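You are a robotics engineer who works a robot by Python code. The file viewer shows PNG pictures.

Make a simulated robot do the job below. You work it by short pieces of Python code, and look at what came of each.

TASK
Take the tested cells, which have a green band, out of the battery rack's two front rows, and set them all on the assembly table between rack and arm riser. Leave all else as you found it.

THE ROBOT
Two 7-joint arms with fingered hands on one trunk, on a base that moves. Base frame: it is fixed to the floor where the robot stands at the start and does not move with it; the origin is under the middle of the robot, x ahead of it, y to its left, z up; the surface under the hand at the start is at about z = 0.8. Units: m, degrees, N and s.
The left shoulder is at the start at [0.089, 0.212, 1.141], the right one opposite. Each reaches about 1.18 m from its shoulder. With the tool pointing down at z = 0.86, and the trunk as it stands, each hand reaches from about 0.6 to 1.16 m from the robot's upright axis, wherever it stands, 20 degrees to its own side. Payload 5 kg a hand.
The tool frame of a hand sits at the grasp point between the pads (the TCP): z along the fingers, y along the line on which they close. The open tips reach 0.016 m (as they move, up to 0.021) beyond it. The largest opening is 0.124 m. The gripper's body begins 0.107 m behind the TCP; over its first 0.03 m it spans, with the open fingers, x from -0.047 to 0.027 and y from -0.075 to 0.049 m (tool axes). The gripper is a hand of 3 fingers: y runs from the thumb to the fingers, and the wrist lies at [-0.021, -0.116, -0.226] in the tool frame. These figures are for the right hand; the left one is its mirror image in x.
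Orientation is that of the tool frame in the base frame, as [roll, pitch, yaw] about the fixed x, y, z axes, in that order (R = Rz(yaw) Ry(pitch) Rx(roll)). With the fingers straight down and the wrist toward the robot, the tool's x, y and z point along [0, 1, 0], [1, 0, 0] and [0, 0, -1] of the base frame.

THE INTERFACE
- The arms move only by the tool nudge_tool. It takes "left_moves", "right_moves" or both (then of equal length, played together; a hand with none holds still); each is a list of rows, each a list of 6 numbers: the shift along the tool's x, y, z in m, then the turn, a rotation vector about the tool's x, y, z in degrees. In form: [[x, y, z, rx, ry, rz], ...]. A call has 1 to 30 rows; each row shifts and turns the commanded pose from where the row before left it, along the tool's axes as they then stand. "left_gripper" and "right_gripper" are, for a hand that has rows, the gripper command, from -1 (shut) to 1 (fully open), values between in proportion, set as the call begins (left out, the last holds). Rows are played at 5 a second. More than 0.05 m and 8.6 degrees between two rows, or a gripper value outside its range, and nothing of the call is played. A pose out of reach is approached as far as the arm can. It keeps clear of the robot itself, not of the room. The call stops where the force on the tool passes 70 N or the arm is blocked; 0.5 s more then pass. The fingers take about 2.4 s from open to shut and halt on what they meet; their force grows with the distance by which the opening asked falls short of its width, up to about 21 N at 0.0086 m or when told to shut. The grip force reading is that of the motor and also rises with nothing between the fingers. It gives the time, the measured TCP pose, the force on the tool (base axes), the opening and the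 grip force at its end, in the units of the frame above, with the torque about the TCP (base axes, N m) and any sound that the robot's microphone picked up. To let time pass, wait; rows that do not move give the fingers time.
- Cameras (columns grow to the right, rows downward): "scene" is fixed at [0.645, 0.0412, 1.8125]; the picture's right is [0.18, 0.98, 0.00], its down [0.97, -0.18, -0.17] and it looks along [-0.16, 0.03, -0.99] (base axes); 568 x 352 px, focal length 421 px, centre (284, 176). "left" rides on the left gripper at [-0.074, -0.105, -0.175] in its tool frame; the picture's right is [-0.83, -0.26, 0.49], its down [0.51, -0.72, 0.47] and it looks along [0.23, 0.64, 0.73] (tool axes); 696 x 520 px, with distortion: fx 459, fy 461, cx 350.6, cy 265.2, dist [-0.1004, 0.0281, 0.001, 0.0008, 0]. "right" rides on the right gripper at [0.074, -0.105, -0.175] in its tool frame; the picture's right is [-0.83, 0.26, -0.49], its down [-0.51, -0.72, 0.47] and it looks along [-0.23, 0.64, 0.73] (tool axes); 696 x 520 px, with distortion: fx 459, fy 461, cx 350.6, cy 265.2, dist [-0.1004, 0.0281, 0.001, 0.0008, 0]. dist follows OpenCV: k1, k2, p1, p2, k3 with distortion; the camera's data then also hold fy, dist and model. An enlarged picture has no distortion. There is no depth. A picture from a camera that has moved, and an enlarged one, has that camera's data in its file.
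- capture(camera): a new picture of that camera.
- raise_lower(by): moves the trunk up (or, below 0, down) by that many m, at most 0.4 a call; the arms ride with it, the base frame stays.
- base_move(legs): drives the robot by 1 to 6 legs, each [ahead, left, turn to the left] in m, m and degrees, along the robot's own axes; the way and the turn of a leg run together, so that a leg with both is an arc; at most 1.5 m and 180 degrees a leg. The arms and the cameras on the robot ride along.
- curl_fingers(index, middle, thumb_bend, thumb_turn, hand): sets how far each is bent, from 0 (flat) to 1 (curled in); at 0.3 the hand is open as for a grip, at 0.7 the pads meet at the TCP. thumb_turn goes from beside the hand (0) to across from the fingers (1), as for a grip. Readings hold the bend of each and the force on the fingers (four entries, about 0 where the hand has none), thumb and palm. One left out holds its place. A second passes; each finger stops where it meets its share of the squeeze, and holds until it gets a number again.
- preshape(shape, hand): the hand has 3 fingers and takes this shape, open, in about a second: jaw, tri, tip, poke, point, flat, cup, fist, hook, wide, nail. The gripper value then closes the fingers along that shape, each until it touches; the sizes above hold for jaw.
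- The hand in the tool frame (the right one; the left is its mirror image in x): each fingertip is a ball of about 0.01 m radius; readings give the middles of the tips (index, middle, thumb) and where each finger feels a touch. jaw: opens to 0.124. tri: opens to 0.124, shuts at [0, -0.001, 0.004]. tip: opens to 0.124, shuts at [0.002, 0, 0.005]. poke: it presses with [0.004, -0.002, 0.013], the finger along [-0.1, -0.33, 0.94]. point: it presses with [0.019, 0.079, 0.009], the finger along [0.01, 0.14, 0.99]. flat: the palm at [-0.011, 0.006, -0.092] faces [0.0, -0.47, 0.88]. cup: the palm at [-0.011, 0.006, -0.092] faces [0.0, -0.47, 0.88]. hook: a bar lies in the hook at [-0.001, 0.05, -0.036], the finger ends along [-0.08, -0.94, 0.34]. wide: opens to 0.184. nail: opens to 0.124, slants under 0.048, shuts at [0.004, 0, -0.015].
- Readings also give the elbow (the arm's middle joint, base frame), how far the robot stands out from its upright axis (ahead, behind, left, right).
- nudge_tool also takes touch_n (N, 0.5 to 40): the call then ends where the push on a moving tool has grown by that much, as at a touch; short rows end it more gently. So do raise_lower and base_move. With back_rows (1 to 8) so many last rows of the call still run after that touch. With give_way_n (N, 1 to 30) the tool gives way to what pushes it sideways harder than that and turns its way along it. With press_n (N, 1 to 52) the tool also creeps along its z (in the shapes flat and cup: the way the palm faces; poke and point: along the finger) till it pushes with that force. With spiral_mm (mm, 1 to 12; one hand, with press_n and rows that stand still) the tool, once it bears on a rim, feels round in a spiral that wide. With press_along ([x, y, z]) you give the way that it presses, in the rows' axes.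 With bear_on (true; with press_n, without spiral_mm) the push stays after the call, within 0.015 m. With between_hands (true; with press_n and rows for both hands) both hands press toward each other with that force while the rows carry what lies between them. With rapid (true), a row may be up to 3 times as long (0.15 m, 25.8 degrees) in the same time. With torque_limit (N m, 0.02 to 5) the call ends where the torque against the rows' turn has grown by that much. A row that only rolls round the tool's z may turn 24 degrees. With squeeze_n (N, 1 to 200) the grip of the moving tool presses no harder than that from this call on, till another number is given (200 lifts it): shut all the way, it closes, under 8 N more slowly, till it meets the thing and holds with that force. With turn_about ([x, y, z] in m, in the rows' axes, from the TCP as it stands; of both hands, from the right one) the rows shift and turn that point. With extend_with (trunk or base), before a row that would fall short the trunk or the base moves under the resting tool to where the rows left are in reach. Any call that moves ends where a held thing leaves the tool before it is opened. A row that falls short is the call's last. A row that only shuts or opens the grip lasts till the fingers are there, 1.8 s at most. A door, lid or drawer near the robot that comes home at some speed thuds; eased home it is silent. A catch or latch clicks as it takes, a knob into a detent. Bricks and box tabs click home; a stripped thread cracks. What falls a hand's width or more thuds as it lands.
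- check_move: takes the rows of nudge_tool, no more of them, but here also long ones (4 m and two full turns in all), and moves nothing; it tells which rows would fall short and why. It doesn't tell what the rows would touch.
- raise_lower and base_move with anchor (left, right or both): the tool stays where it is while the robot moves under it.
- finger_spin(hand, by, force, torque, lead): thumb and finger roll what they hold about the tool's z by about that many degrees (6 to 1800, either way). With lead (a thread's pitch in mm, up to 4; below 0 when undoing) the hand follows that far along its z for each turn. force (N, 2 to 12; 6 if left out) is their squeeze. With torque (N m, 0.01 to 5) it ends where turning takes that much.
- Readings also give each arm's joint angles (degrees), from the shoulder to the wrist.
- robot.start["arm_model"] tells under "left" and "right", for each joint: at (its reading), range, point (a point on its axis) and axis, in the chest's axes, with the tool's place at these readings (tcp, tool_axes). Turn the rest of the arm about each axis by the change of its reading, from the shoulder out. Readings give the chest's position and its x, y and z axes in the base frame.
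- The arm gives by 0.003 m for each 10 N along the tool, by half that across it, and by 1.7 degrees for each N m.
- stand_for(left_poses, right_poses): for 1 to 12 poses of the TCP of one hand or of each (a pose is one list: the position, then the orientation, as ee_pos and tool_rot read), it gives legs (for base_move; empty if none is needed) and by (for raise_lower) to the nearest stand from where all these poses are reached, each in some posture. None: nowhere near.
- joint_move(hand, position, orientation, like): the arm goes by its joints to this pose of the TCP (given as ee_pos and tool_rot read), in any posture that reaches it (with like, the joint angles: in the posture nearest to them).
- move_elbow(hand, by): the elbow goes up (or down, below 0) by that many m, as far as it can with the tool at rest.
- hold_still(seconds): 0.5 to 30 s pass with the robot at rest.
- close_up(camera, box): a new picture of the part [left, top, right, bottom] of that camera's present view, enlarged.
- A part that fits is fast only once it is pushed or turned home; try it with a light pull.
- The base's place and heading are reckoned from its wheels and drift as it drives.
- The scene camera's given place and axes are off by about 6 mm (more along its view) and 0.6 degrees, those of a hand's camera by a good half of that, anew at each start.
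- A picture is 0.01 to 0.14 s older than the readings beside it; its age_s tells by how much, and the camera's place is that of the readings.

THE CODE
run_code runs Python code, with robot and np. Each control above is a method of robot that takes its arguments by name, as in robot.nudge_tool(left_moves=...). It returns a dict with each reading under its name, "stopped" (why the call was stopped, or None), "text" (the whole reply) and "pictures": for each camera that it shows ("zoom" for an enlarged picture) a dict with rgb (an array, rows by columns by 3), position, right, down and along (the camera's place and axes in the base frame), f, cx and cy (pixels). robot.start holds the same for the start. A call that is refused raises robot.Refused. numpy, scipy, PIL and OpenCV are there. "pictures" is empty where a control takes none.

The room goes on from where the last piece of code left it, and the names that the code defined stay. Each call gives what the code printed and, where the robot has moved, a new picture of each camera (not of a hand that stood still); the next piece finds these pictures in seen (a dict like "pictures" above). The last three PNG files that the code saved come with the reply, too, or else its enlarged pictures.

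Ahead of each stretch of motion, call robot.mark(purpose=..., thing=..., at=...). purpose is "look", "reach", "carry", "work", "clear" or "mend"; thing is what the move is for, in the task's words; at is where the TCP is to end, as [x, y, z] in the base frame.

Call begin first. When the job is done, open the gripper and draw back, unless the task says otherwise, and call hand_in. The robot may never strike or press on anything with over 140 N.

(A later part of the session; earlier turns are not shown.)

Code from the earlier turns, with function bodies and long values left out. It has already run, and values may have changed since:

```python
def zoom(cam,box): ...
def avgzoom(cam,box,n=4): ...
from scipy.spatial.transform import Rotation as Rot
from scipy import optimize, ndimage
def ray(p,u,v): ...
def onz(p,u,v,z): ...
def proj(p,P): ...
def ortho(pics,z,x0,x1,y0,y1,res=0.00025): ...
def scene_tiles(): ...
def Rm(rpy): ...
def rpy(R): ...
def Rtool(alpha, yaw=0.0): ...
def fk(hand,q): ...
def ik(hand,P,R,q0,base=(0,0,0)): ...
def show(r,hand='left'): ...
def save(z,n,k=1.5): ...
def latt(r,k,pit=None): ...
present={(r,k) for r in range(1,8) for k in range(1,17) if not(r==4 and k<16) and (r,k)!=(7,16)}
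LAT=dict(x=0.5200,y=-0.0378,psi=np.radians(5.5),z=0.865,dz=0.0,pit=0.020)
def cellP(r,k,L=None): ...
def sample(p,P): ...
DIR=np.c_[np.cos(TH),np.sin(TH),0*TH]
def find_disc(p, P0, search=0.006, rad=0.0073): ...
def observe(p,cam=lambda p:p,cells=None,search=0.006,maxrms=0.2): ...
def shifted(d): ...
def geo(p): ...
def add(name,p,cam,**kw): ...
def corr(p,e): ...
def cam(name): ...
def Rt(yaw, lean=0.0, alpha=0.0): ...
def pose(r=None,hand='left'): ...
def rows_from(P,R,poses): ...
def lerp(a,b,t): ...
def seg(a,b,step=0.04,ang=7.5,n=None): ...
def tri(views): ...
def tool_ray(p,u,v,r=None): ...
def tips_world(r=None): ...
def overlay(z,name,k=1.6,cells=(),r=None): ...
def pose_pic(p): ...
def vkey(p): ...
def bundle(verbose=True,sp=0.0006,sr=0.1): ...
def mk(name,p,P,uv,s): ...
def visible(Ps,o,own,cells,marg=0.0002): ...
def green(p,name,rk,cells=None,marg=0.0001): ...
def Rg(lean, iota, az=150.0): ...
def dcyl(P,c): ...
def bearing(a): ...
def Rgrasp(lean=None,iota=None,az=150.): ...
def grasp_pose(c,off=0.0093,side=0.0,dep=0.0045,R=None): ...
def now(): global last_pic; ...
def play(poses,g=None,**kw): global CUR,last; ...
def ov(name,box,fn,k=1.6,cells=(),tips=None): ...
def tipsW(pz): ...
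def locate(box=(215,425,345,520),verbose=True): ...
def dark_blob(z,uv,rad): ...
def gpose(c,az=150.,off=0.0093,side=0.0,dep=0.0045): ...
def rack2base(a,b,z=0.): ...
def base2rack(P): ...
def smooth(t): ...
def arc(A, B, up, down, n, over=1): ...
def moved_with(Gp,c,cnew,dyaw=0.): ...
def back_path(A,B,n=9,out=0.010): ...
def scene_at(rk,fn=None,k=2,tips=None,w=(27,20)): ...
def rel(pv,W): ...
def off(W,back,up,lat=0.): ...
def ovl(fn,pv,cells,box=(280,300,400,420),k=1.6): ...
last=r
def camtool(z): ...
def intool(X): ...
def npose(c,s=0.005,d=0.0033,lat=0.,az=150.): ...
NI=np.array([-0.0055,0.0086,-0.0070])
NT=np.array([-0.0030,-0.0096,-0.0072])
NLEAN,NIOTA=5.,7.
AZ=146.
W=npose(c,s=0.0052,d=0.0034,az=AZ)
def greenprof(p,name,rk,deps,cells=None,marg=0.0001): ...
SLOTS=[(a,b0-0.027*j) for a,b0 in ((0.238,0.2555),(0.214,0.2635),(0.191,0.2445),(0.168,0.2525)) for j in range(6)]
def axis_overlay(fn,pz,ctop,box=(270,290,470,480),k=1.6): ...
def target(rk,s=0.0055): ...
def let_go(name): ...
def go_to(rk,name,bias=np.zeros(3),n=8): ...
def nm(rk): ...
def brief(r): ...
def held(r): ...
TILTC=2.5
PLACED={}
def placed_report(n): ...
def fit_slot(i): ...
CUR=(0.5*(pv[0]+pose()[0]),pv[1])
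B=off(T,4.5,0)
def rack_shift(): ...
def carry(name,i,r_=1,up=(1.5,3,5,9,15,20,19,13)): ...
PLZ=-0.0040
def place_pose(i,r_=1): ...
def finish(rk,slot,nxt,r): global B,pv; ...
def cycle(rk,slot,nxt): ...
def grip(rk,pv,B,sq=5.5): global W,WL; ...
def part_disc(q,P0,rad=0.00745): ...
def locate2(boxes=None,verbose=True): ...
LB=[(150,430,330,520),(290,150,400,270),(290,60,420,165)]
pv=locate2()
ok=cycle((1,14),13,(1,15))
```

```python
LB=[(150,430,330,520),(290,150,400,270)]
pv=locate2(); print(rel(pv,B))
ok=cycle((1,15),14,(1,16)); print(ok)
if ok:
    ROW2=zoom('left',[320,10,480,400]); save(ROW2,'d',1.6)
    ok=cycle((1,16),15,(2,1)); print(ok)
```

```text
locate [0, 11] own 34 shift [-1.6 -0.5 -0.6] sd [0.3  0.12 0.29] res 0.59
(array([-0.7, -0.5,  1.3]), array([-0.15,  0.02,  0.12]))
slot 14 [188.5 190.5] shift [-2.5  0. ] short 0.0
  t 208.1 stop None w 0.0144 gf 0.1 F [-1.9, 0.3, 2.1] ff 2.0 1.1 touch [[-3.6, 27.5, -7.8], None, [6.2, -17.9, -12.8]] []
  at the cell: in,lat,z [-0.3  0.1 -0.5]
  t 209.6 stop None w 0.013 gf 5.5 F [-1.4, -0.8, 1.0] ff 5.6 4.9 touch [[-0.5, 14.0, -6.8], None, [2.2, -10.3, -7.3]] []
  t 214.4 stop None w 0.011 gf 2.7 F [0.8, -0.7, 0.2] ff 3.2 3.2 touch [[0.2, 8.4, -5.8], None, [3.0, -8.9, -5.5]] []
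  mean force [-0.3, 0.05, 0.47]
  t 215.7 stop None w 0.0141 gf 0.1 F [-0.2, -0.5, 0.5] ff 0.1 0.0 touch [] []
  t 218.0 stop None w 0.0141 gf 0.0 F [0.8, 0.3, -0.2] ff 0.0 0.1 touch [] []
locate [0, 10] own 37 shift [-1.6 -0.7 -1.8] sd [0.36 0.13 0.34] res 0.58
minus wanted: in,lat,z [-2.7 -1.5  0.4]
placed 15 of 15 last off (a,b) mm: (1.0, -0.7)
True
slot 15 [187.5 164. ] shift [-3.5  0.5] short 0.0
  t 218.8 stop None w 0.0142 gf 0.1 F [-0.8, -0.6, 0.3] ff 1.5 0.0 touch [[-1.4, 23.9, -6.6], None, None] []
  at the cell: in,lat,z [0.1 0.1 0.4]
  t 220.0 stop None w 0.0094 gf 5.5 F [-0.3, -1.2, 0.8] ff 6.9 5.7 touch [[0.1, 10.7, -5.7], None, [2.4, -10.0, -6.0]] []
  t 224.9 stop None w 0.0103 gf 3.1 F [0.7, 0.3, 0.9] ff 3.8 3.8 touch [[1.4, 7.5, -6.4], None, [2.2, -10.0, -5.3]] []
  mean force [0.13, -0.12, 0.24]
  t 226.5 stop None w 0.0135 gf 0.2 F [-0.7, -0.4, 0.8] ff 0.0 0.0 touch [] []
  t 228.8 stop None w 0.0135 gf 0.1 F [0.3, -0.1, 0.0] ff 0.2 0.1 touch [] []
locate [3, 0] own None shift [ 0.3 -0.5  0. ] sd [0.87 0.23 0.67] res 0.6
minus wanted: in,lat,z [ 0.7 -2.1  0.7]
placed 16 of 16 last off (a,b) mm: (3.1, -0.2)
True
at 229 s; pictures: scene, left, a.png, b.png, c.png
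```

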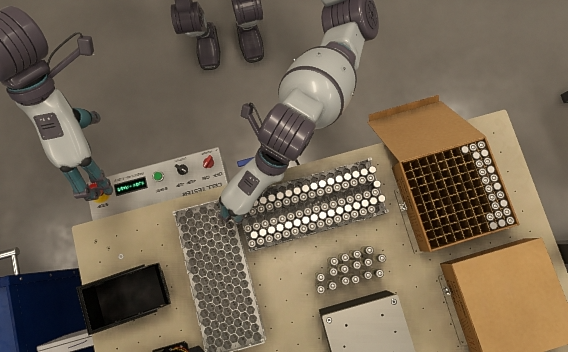

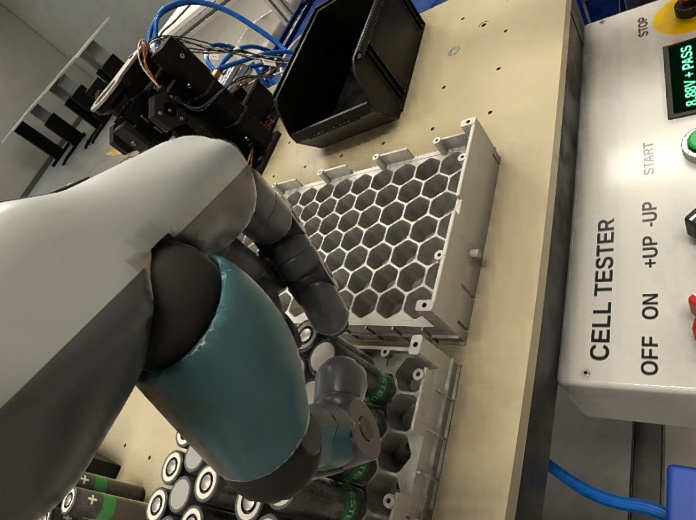

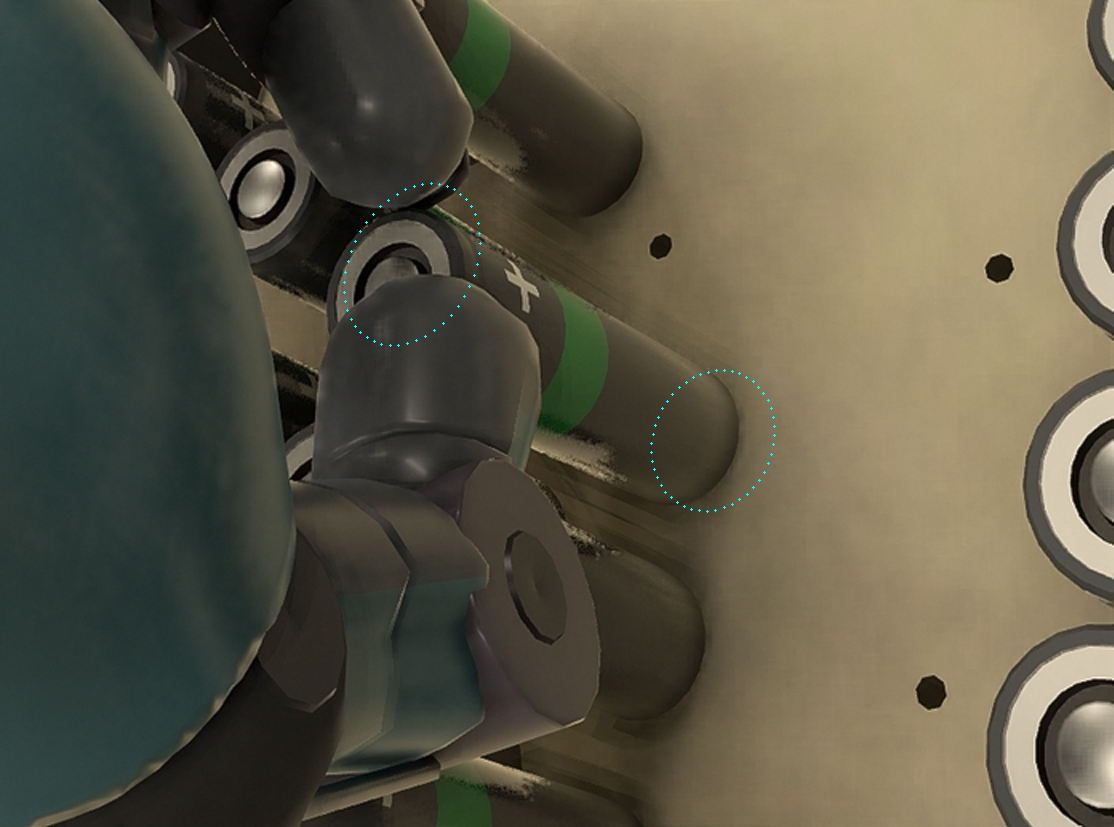

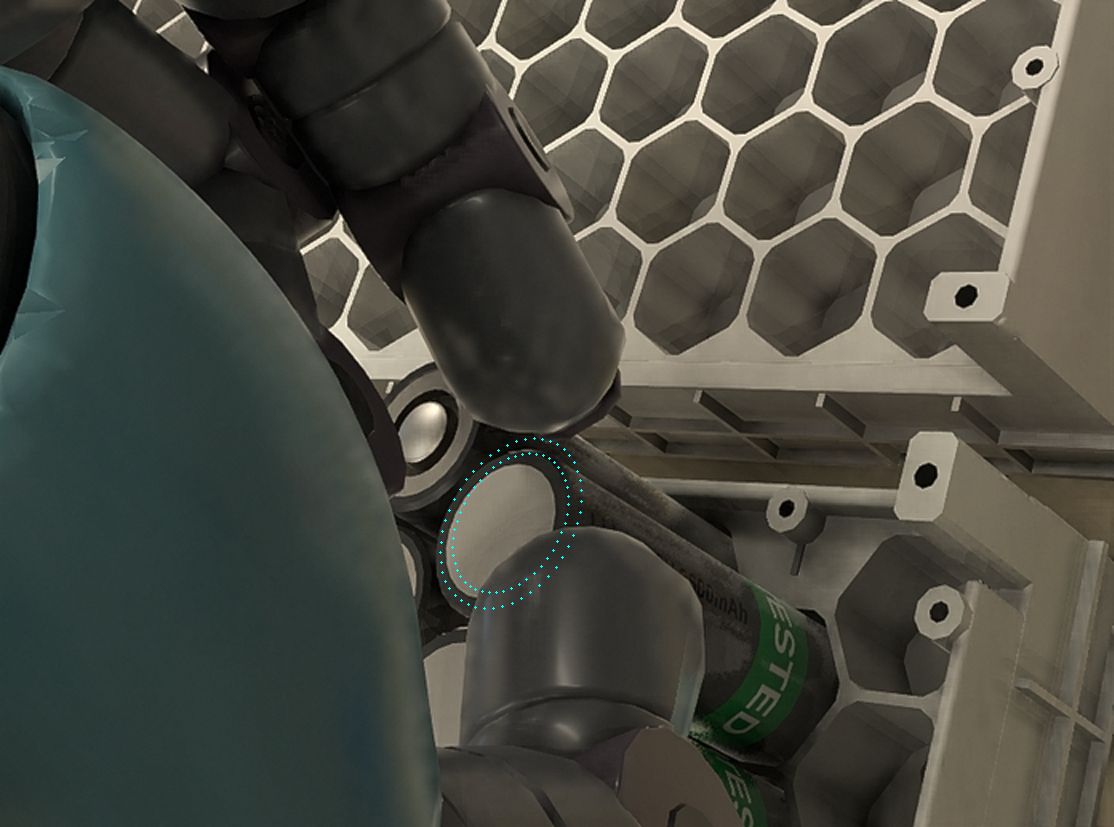

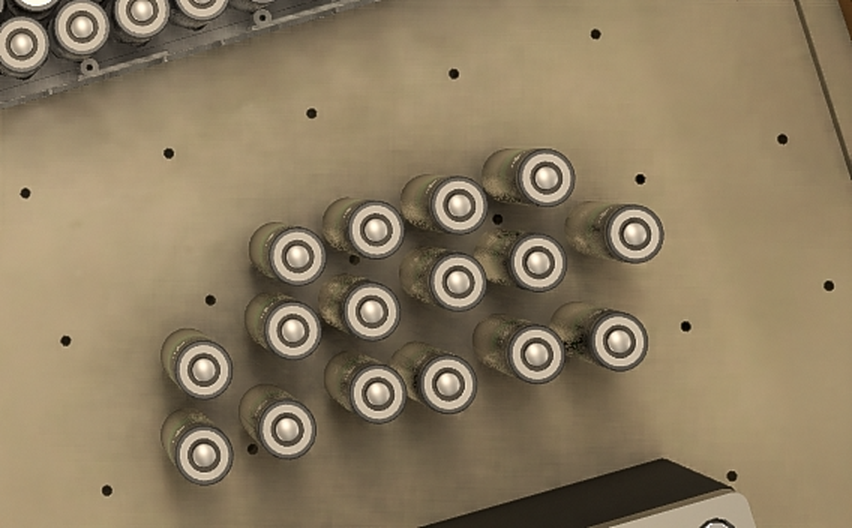

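View /workdir/runs/start0/d.png

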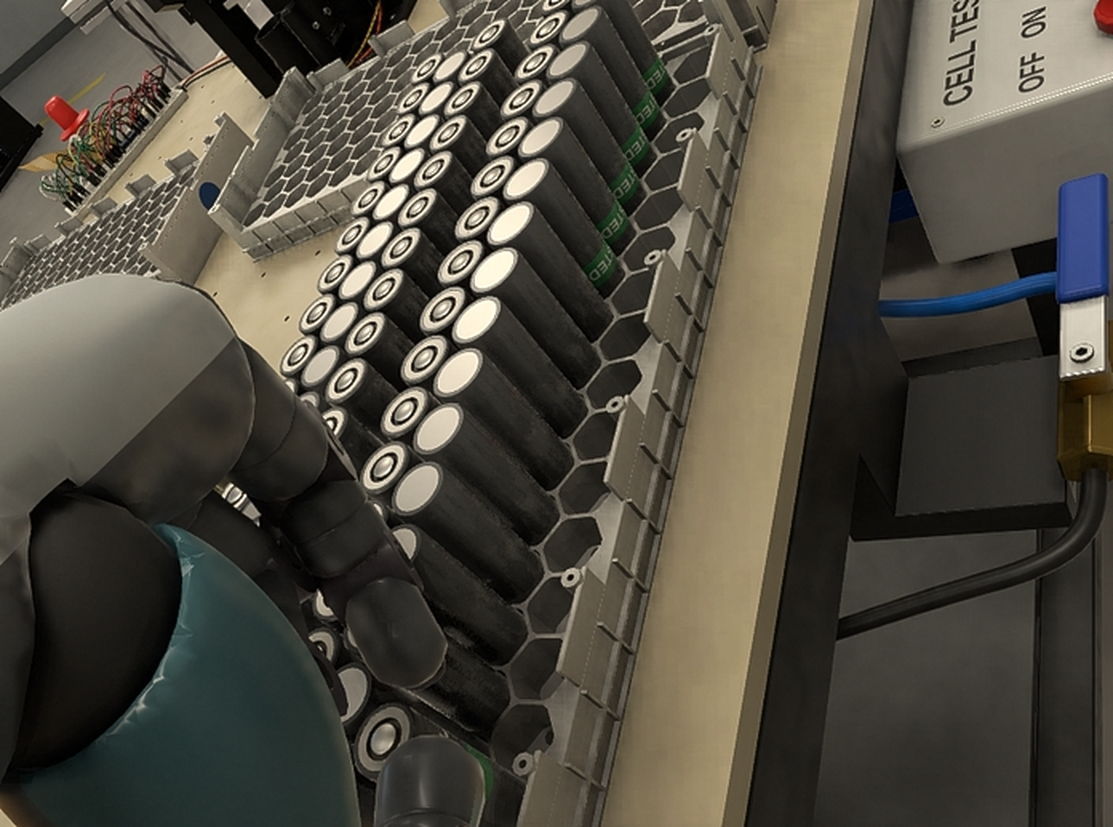

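```python
r=robot.capture(camera='left'); pl=r['pictures']['left']
r=robot.capture(camera='scene'); ps=r['pictures']['scene']
from PIL import Image, ImageDraw
def lab(p,cells,name,sc=2):
    q=cam('left')(p); im=Image.fromarray(p['rgb']).resize((p['rgb'].shape[1]*sc,p['rgb'].shape[0]*sc),Image.LANCZOS); d=ImageDraw.Draw(im)
    for c in cells:
        uv=proj(q,cellP(*c))[0]*sc; d.text((uv[0]-8,uv[1]-5),'%d,%d'%c,fill=(255,0,0))
    im.save(name+'.png')
lab(pl,[(2,k) for k in range(1,17)]+[(3,k) for k in range(1,17)],'a')
try: lab(ROW2,[(2,k) for k in range(1,17)]+[(1,16)],'b')
except Exception as e: print(e)
Image.fromarray(ps['rgb']).resize((1136,704),Image.LANCZOS).save('c.png')
```

```text
at 229 s; pictures: a.png, b.png, c.png
```

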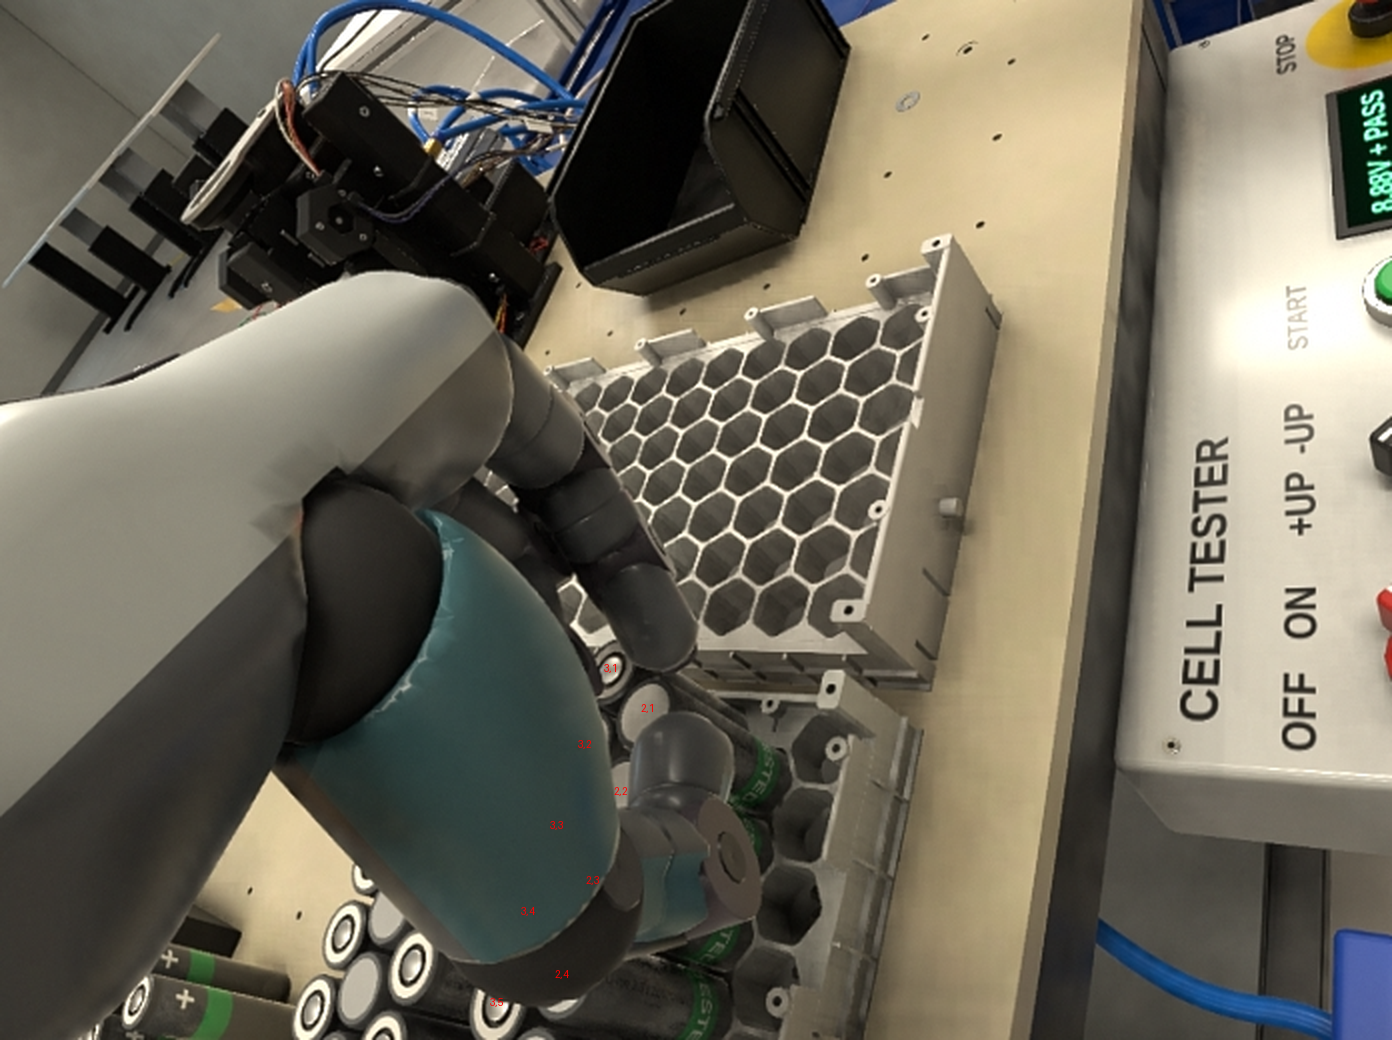

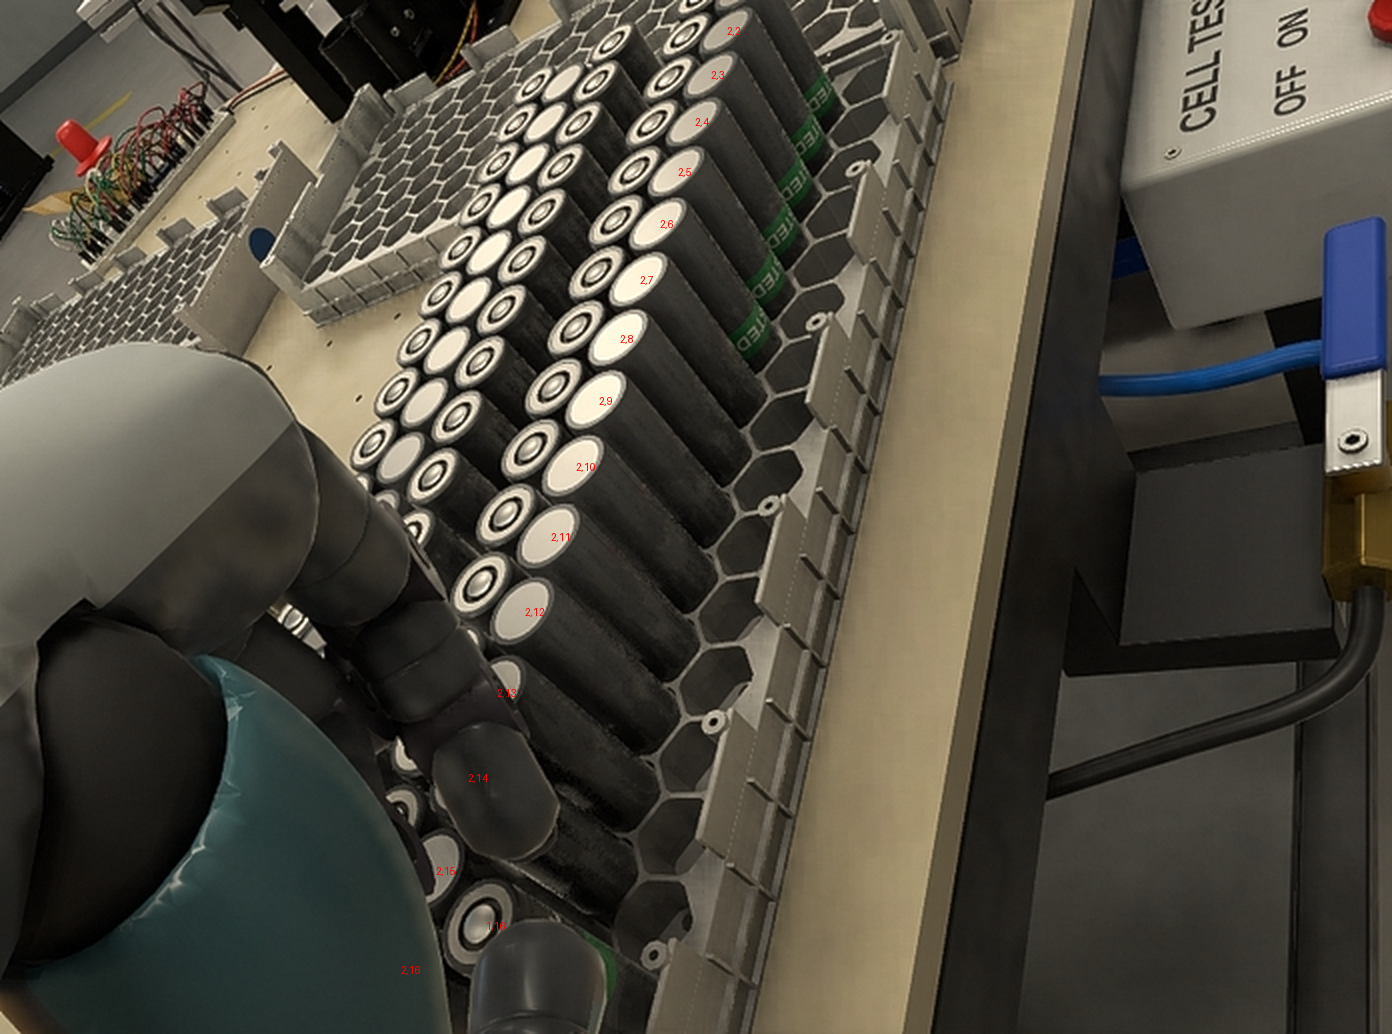

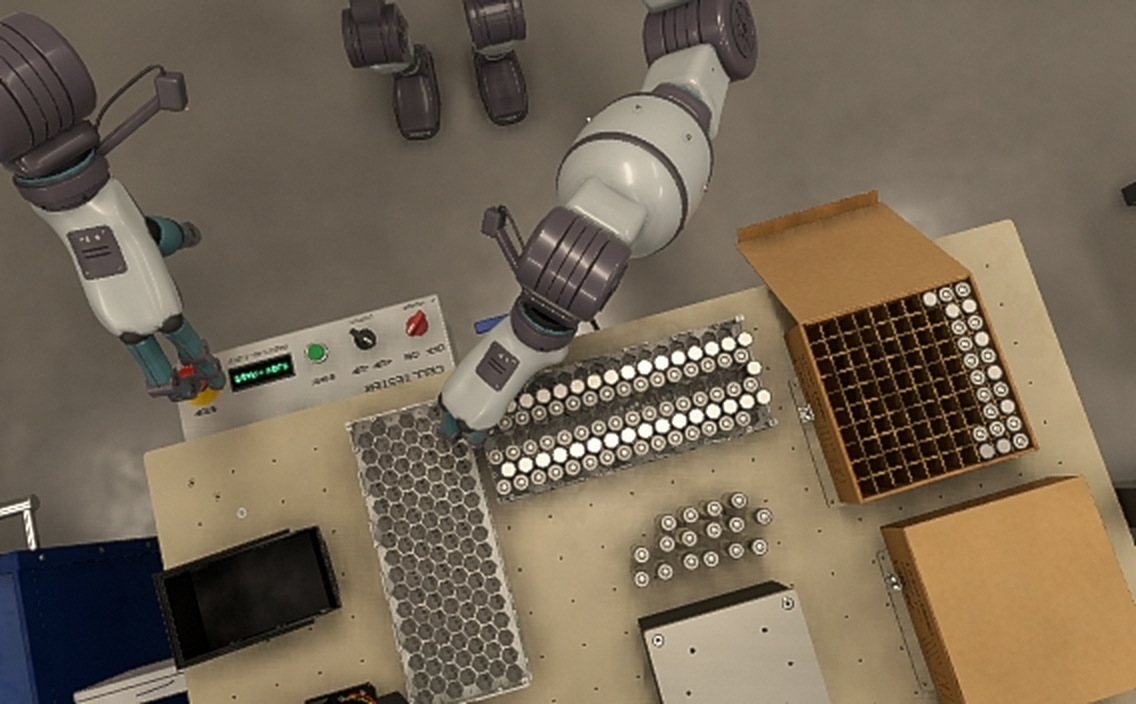

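```python
LB2=[(140,430,280,520),(250,440,340,520),(275,310,345,380),(225,215,285,275)]
pv2=locate2(LB2); print(rel(pv2,B)[0], rel(pv,B)[0])
_=ovl('a',pv2,[(2,1),(3,1),(2,2)],box=(265,290,385,420))
r=robot.capture(camera='right'); pr=r['pictures']['right']
Image.fromarray(pr['rgb']).resize((1392,1040),Image.LANCZOS).save('b.png')
z=zoom('scene',[230,145,400,260]); save(z,'c',1.7)
```

```text
locate [4, 0, 1, 0] own 36 shift [-2.7 -1.1  2. ] sd [0.41 0.1  0.38] res 0.86
[-2.1 -3.3  2.8] [ 0.7 -2.1  0.7]
at 229 s; pictures: a.png, b.png, c.png
```

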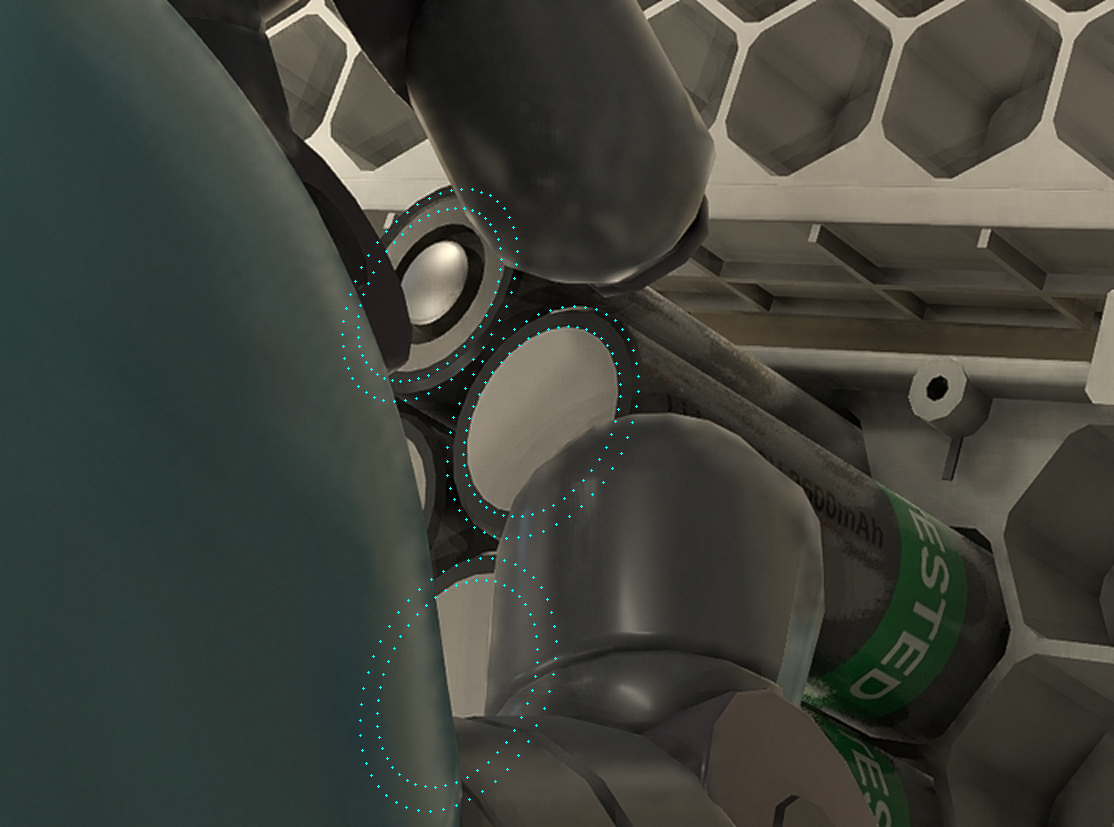

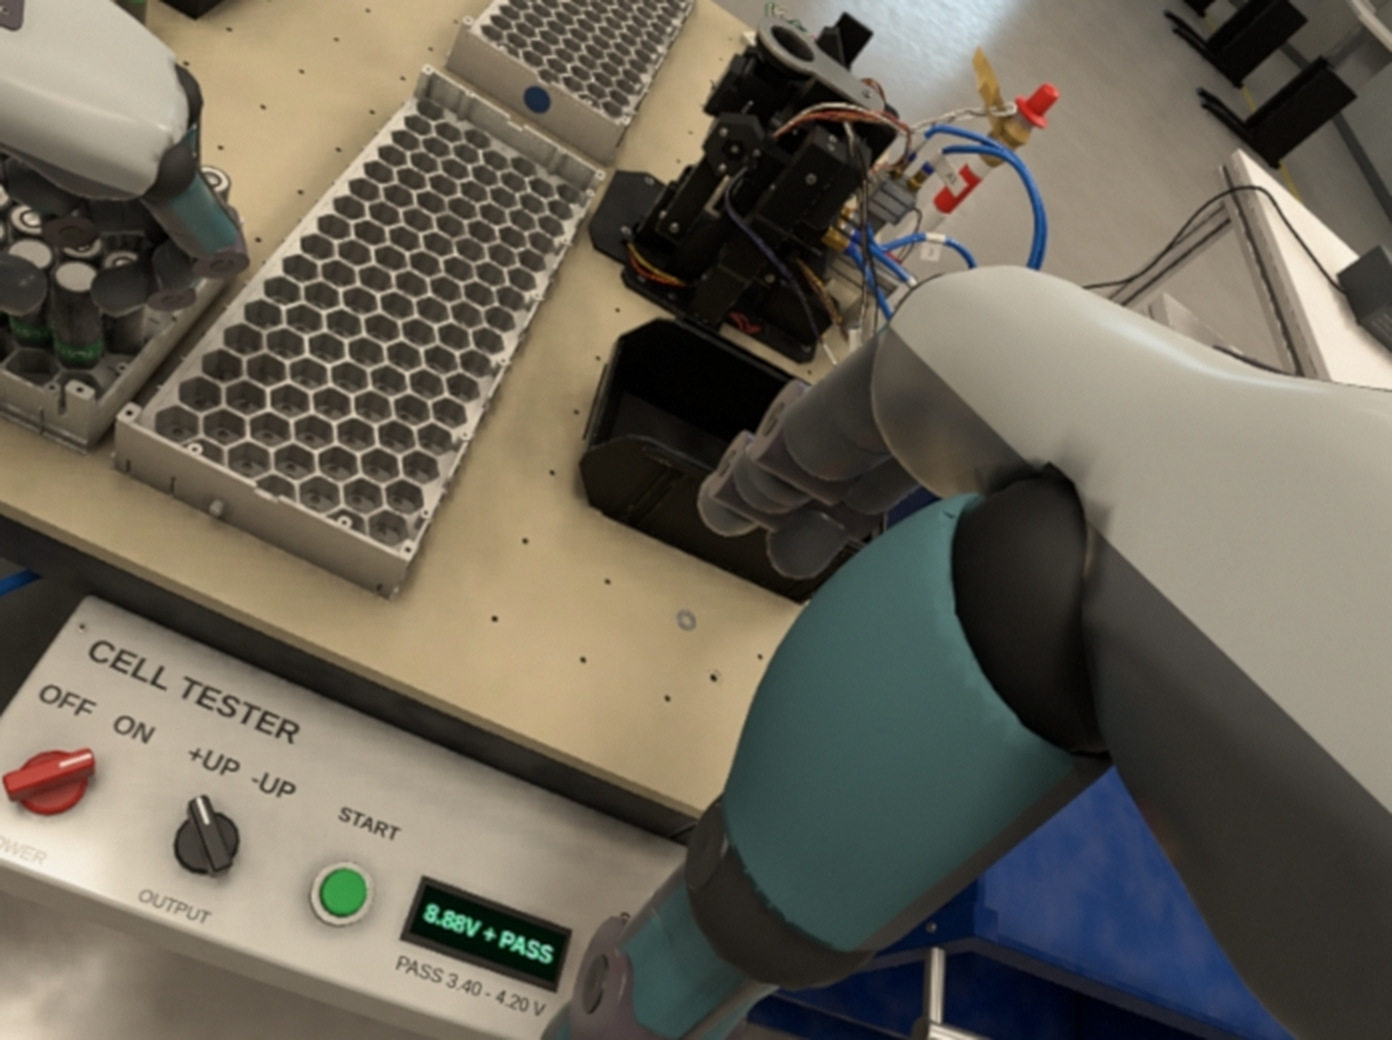

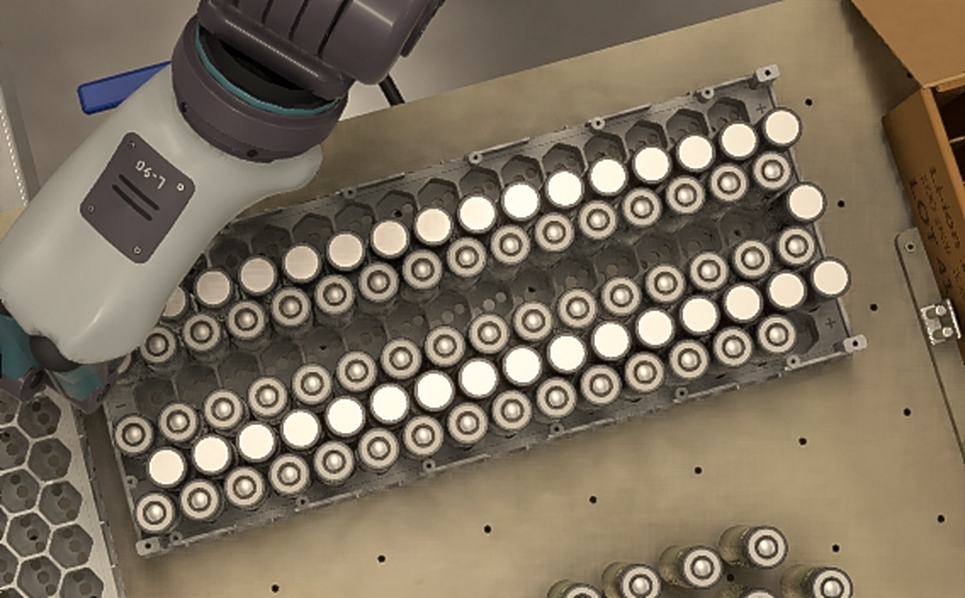

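```python
for bx in [(140,430,260,520),(200,460,300,520),(275,310,345,380)]:
    z=zoom('left',list(bx)); print(bx,[(o[0],np.round(o[2]*1000,1).tolist(),o[3],round(o[4],2)) for o in observe(z,cam('left'),cells=present,search=0.004,maxrms=0.3)])
print(last['left_ee_pos'] if 'left_ee_pos' in last else list(last.keys()))
print(rel(now(),B)[0], rel(CUR,B)[0])
z=zoom('right',[0,90,130,210]); save(z,'b',1.7)
print([(o[0],np.round(o[2]*1000,1).tolist(),o[3],round(o[4],2)) for o in observe(z,cam('right'),cells=present,search=0.006,maxrms=0.4)])
_=ovl('a',pv2,[c for c in present if c[1]<8],box=(130,420,330,520))
print(NI,NT,NLEAN,NIOTA)
```

```text
(140, 430, 260, 520) [((5, 5), [-0.4, 0.5, 0.0], np.float64(0.007370176620731178), np.float64(0.14)), ((6, 4), [-0.6, 1.9, 0.0], np.float64(0.007240646077557418), np.float64(0.23)), ((6, 5), [-0.5, 0.7, 0.0], np.float64(0.007374824900026726), np.float64(0.11)), ((7, 5), [-0.7, 0.4, 0.0], np.float64(0.007394402789853097), np.float64(0.06))]
(200, 460, 300, 520) []
(275, 310, 345, 380) [((2, 1), [0.8, 1.6, 0.0], np.float64(0.0071734859756796615), np.float64(0.11))]
[0.5374, -0.0361, 0.8603]
[ 0.7 -2.7  0.7] [0. 0. 0.]
[((2, 1), [1.8, 1.5, 0.0], np.float64(0.007209805010547166), np.float64(0.24)), ((2, 2), [1.6, 0.6, 0.0], np.float64(0.0072373077714080695), np.float64(0.14)), ((3, 3), [-0.5, 1.9, 0.0], np.float64(0.0069360718198298275), np.float64(0.33))]
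[-0.0055  0.0086 -0.007 ] [-0.003  -0.0096 -0.0072] 5.0 7.0
at 229 s; pictures: b.png, a.png
```

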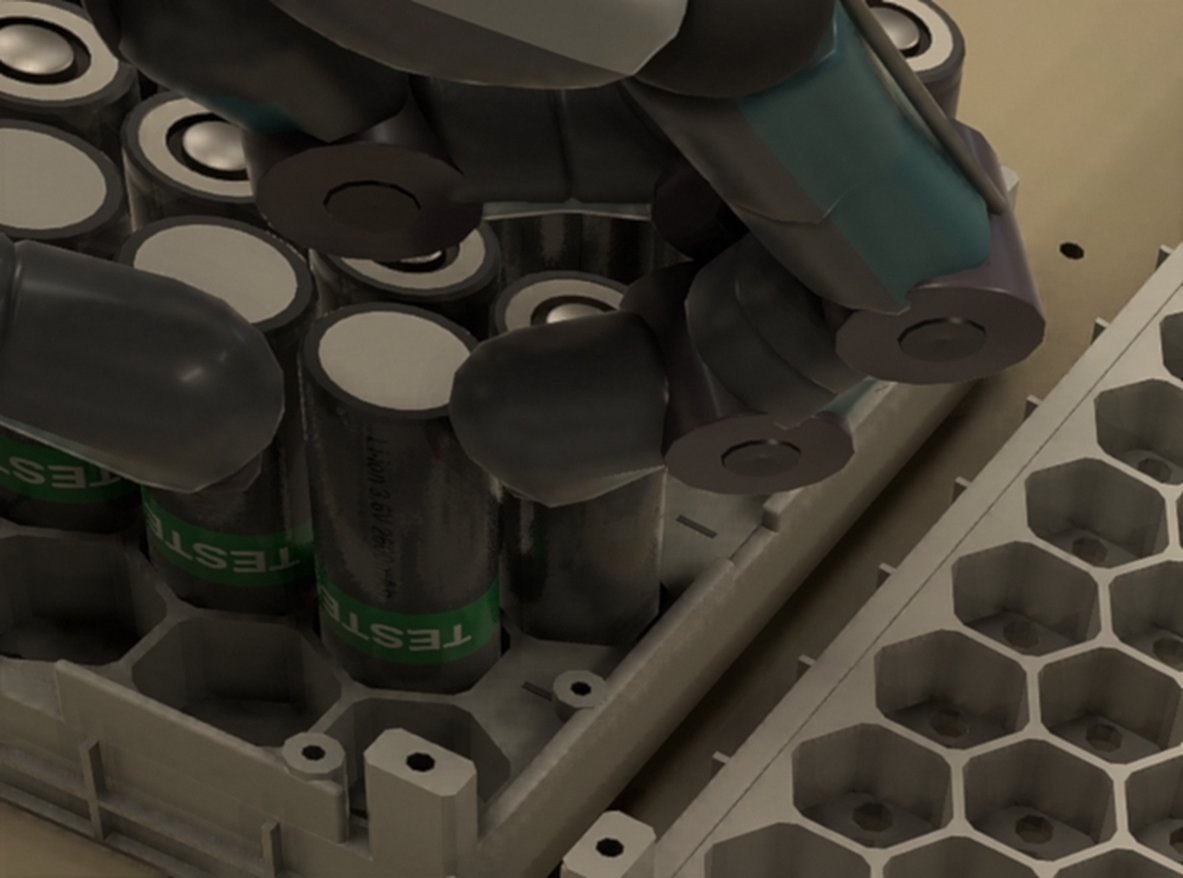

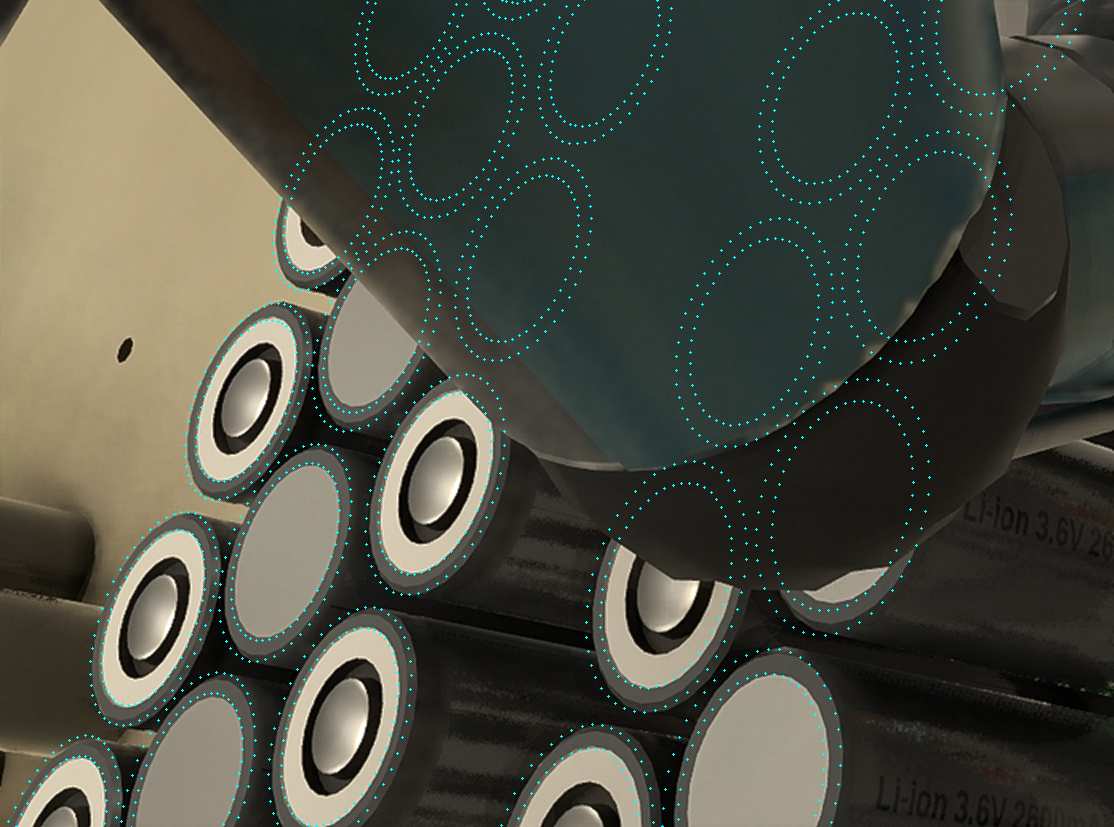

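```python
res={}
for bx in [(240,170,320,250),(300,150,390,230)]:
    z=zoom('scene',list(bx))
    for o in observe(z,cam('scene'),cells=present,search=0.004,maxrms=0.3):
        res[o[0]]=np.round([o[2]@bearing(90)*1000,o[2]@bearing(180)*1000],1).tolist()
for r_ in (2,3,5,6,7):
    print(r_,[(k,res[(r_,k)]) for k in range(1,10) if (r_,k) in res])
print(LAT); print(pose_pic(zoom('left',[0,0,100,100])))
q=cam('left')(pl); print(q['position'], cam('right')(pr)['position'], cellP(2,1))
```

```text
2 [(3, [1.5, -0.2]), (4, [1.6, -0.3]), (5, [1.6, -0.3]), (6, [1.5, -0.4]), (7, [1.6, -0.4]), (8, [1.5, -0.4]), (9, [1.4, -0.4])]
3 [(2, [1.4, -0.2]), (3, [1.5, -0.3]), (4, [1.5, -0.3]), (5, [1.6, -0.3]), (6, [1.3, -0.4]), (7, [1.6, -0.2]), (8, [1.5, 0.0]), (9, [1.6, -0.7])]
5 [(1, [1.5, -0.3]), (2, [1.5, -0.2]), (3, [1.5, -0.3]), (4, [1.5, -0.3]), (5, [1.5, -0.3]), (6, [1.5, -0.3]), (7, [1.5, -0.3]), (8, [1.5, 0.1]), (9, [1.5, 0.1])]
6 [(1, [1.5, -0.3]), (2, [1.5, -0.5]), (3, [1.5, -0.5]), (4, [1.4, -0.3]), (5, [1.6, -0.6]), (6, [1.3, -0.4]), (7, [1.5, -0.6]), (8, [1.3, -0.4]), (9, [1.3, -0.3])]
7 [(1, [1.5, -0.3]), (2, [1.5, -0.3]), (3, [1.5, -0.3]), (4, [1.5, -0.3]), (5, [1.5, -0.3]), (6, [1.5, -0.4]), (7, [1.2, -0.4]), (8, [1.3, -0.3]), (9, [1.6, -0.3])]
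{'x': np.float64(0.5257534203077311), 'y': np.float64(-0.045206836512188285), 'psi': np.float64(0.09327178093409134), 'z': np.float64(0.868755025568913), 'dz': np.float64(0.0005137040343936453), 'pit': np.float64(0.019761897016318995)}
(array([ 0.53739924, -0.03496991,  0.85989658]), array([[ 0.76072791,  0.63406906,  0.13874246],
       [ 0.64360098, -0.764575  , -0.0346821 ],
       [ 0.08408816,  0.11567843, -0.98972101]]))
[0.38850055 0.00416681 1.01646737] [ 0.30931892 -0.21118241  1.20078922] [ 0.54187306 -0.03377487  0.86926873]
at 229 s; pictures: 450_zoom.png, 451_zoom.png, 452_zoom.png
```

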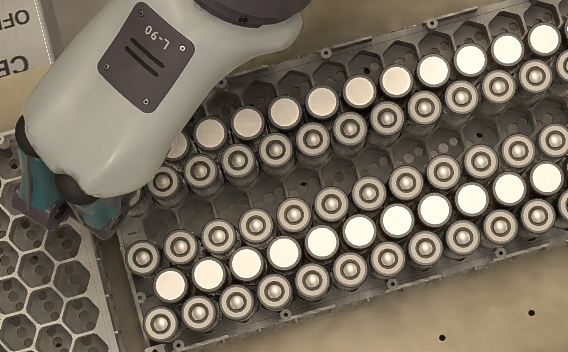

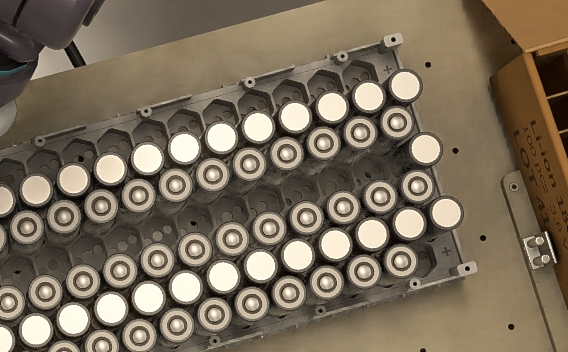

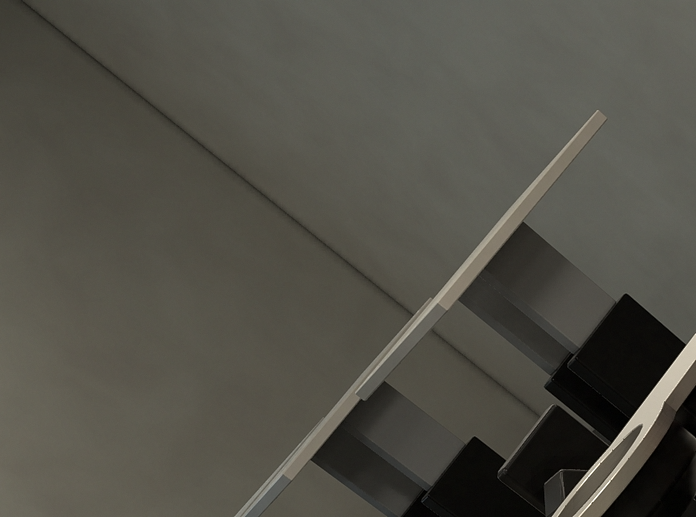

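```python
def locate3(boxes=((140,425,250,520),(215,450,320,520),(275,305,355,395),(290,150,400,270)),verbose=True):
    zs=[zoom('left',list(b)) for b in boxes]; P,R=pose_pic(zs[0]); q0s=[cam('left')(z) for z in zs]
    def moved(q0,e):
        q=dict(q0); D=Rot.from_rotvec(e[3:]).as_matrix(); q['position']=P+e[:3]+D@(q0['position']-P)
        for k in('right','down','along'): q[k]=D@q0[k]
        return q
    e0=np.r_[-(bearing(90)*0.0015),0,0,0]; e=e0.copy()
    for it in range(3):
        dat=[]; seen_=set()
        for z,q0 in zip(zs,q0s):
            q=moved(q0,e); h,w=z['rgb'].shape[:2]
            for rk in sorted(present):
                C=cellP(*rk); uv=proj(q,C)[0]
                if rk in seen_ or (C-q['position'])@q['along']<0.03 or not(0<uv[0]<w and 0<uv[1]<h): continue
                d=part_disc(q,C,0.0074)
                if d and d[1]>=22 and np.linalg.norm(d[0]-C)<0.002: dat.append((q0,C,proj(q,d[0])[0],rk,d[1])); seen_.add(rk)
        if len(dat)<2: print('few cells'); return P,R
        def f(x):
            res=[]
            for q0,C,uv,rk,n in dat:
                q=moved(q0,x); res.append((proj(q,C)[0]-uv)*((C-q['position'])@q['along'])/q['f']/0.00012)
            return np.r_[np.concatenate(res),(x[:3]-e0[:3])/0.0012,x[3:]/np.radians(0.15)]
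        s=optimize.least_squares(f,e,x_scale=0.001,loss='cauchy',f_scale=2); e=s.x
    sd=np.sqrt(np.diag(np.linalg.inv(s.jac.T@s.jac)))
    if verbose: print('locate3',[(d[3],int(d[4]),np.round(s.fun[2*i:2*i+2],1).tolist()) for i,d in enumerate(dat)],'shift',np.round(e[:3]*1000,1),np.round(np.degrees(e[3:]),2),'sd',np.round(sd[:3]*1000,2))
    return P+e[:3],Rot.from_rotvec(e[3:]).as_matrix()@R
pv3=locate3(); print(rel(pv3,B))
_=ovl('a',pv3,[(2,1),(3,1),(2,2)],box=(265,290,385,420))
print({k:v for k,v in last.items() if k.startswith('left') and 'tip' in k})
```

```text
few cells
(array([ 0.7, -2.7,  0.7]), array([ 0.35, -0.17,  0.31]))
{'left_fingertips': [[-0.0056, 0.0161, -0.0143], [0.012, -0.0052, -0.0576], [-0.0028, -0.0174, -0.0163]]}
at 229 s; pictures: a.png
```

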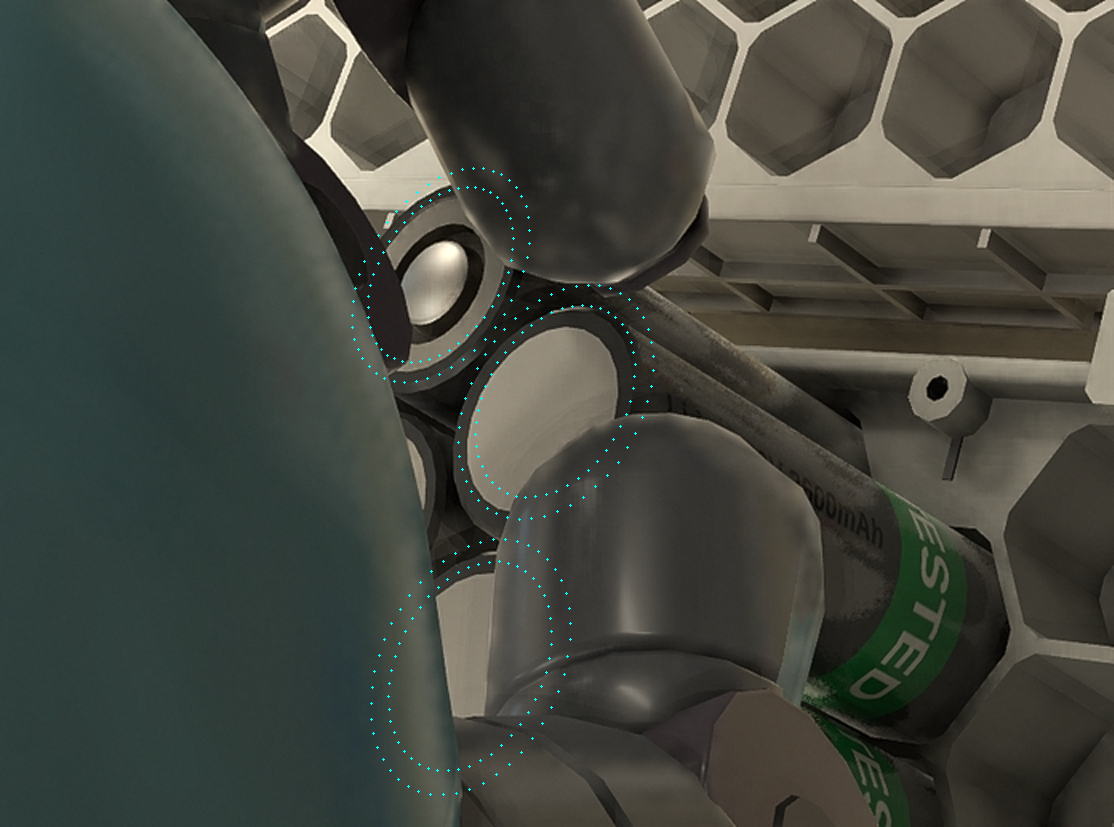

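```python
def locate3(init,boxes=((140,425,250,520),(215,450,320,520),(275,305,355,395),(290,150,400,270)),verbose=True):
    zs=[zoom('left',list(b)) for b in boxes]; P,R=pose_pic(zs[0]); q0s=[cam('left')(z) for z in zs]
    def moved(q0,e):
        q=dict(q0); D=Rot.from_rotvec(e[3:]).as_matrix(); q['position']=P+e[:3]+D@(q0['position']-P)
        for k in('right','down','along'): q[k]=D@q0[k]
        return q
    e0=np.r_[-(bearing(90)*0.0015),0,0,0]; e=np.r_[init[0]-P,Rot.from_matrix(init[1]@R.T).as_rotvec()]
    for it in range(3):
        dat=[]; seen_=set()
        for z,q0 in zip(zs,q0s):
            q=moved(q0,e); h,w=z['rgb'].shape[:2]
            for rk in sorted(present):
                C=cellP(*rk); uv=proj(q,C)[0]
                if rk in seen_ or (C-q['position'])@q['along']<0.03 or not(0<uv[0]<w and 0<uv[1]<h): continue
                d=part_disc(q,C,0.00735)
                if d and d[1]>=22 and np.linalg.norm(d[0]-C)<0.002: dat.append((q0,C,proj(q,d[0])[0],rk,d[1])); seen_.add(rk)
        if len(dat)<2: print('few cells'); return init
        def f(x):
            res=[]
            for q0,C,uv,rk,n in dat:
                q=moved(q0,x); res.append((proj(q,C)[0]-uv)*((C-q['position'])@q['along'])/q['f']/0.00012)
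            return np.r_[np.concatenate(res),(x[:3]-e0[:3])/0.0012,x[3:]/np.radians(0.15)]
        s=optimize.least_squares(f,e,x_scale=0.001,loss='cauchy',f_scale=2); e=s.x
    sd=np.sqrt(np.diag(np.linalg.inv(s.jac.T@s.jac)))
    if verbose: print('locate3',[(d[3],int(d[4]),np.round(s.fun[2*i:2*i+2],1).tolist()) for i,d in enumerate(dat)],'shift',np.round(e[:3]*1000,1),np.round(np.degrees(e[3:]),2),'sd',np.round(sd[:3]*1000,2))
    return P+e[:3],Rot.from_rotvec(e[3:]).as_matrix()@R
pv3=locate3(pv2); print(rel(pv3,B))
_=ovl('a',pv3,[(2,1),(3,1),(2,2)],box=(265,290,385,420))
```

```text
locate3 [((3, 5), 24, [-1.0, -0.3]), ((5, 5), 48, [-0.0, -0.2]), ((6, 4), 25, [2.0, 0.6]), ((6, 5), 47, [0.5, -0.7]), ((7, 5), 48, [-0.4, 0.6]), ((7, 6), 40, [-0.6, 0.3]), ((2, 1), 36, [3.6, -1.4]), ((3, 1), 26, [-0.6, 5.4])] shift [-1.2 -1.   1.2] [0.09 0.04 0.17] sd [0.44 0.13 0.44]
(array([-0.8, -2.5,  2. ]), array([ 0.44, -0.15,  0.48]))
at 229 s; pictures: a.png
```

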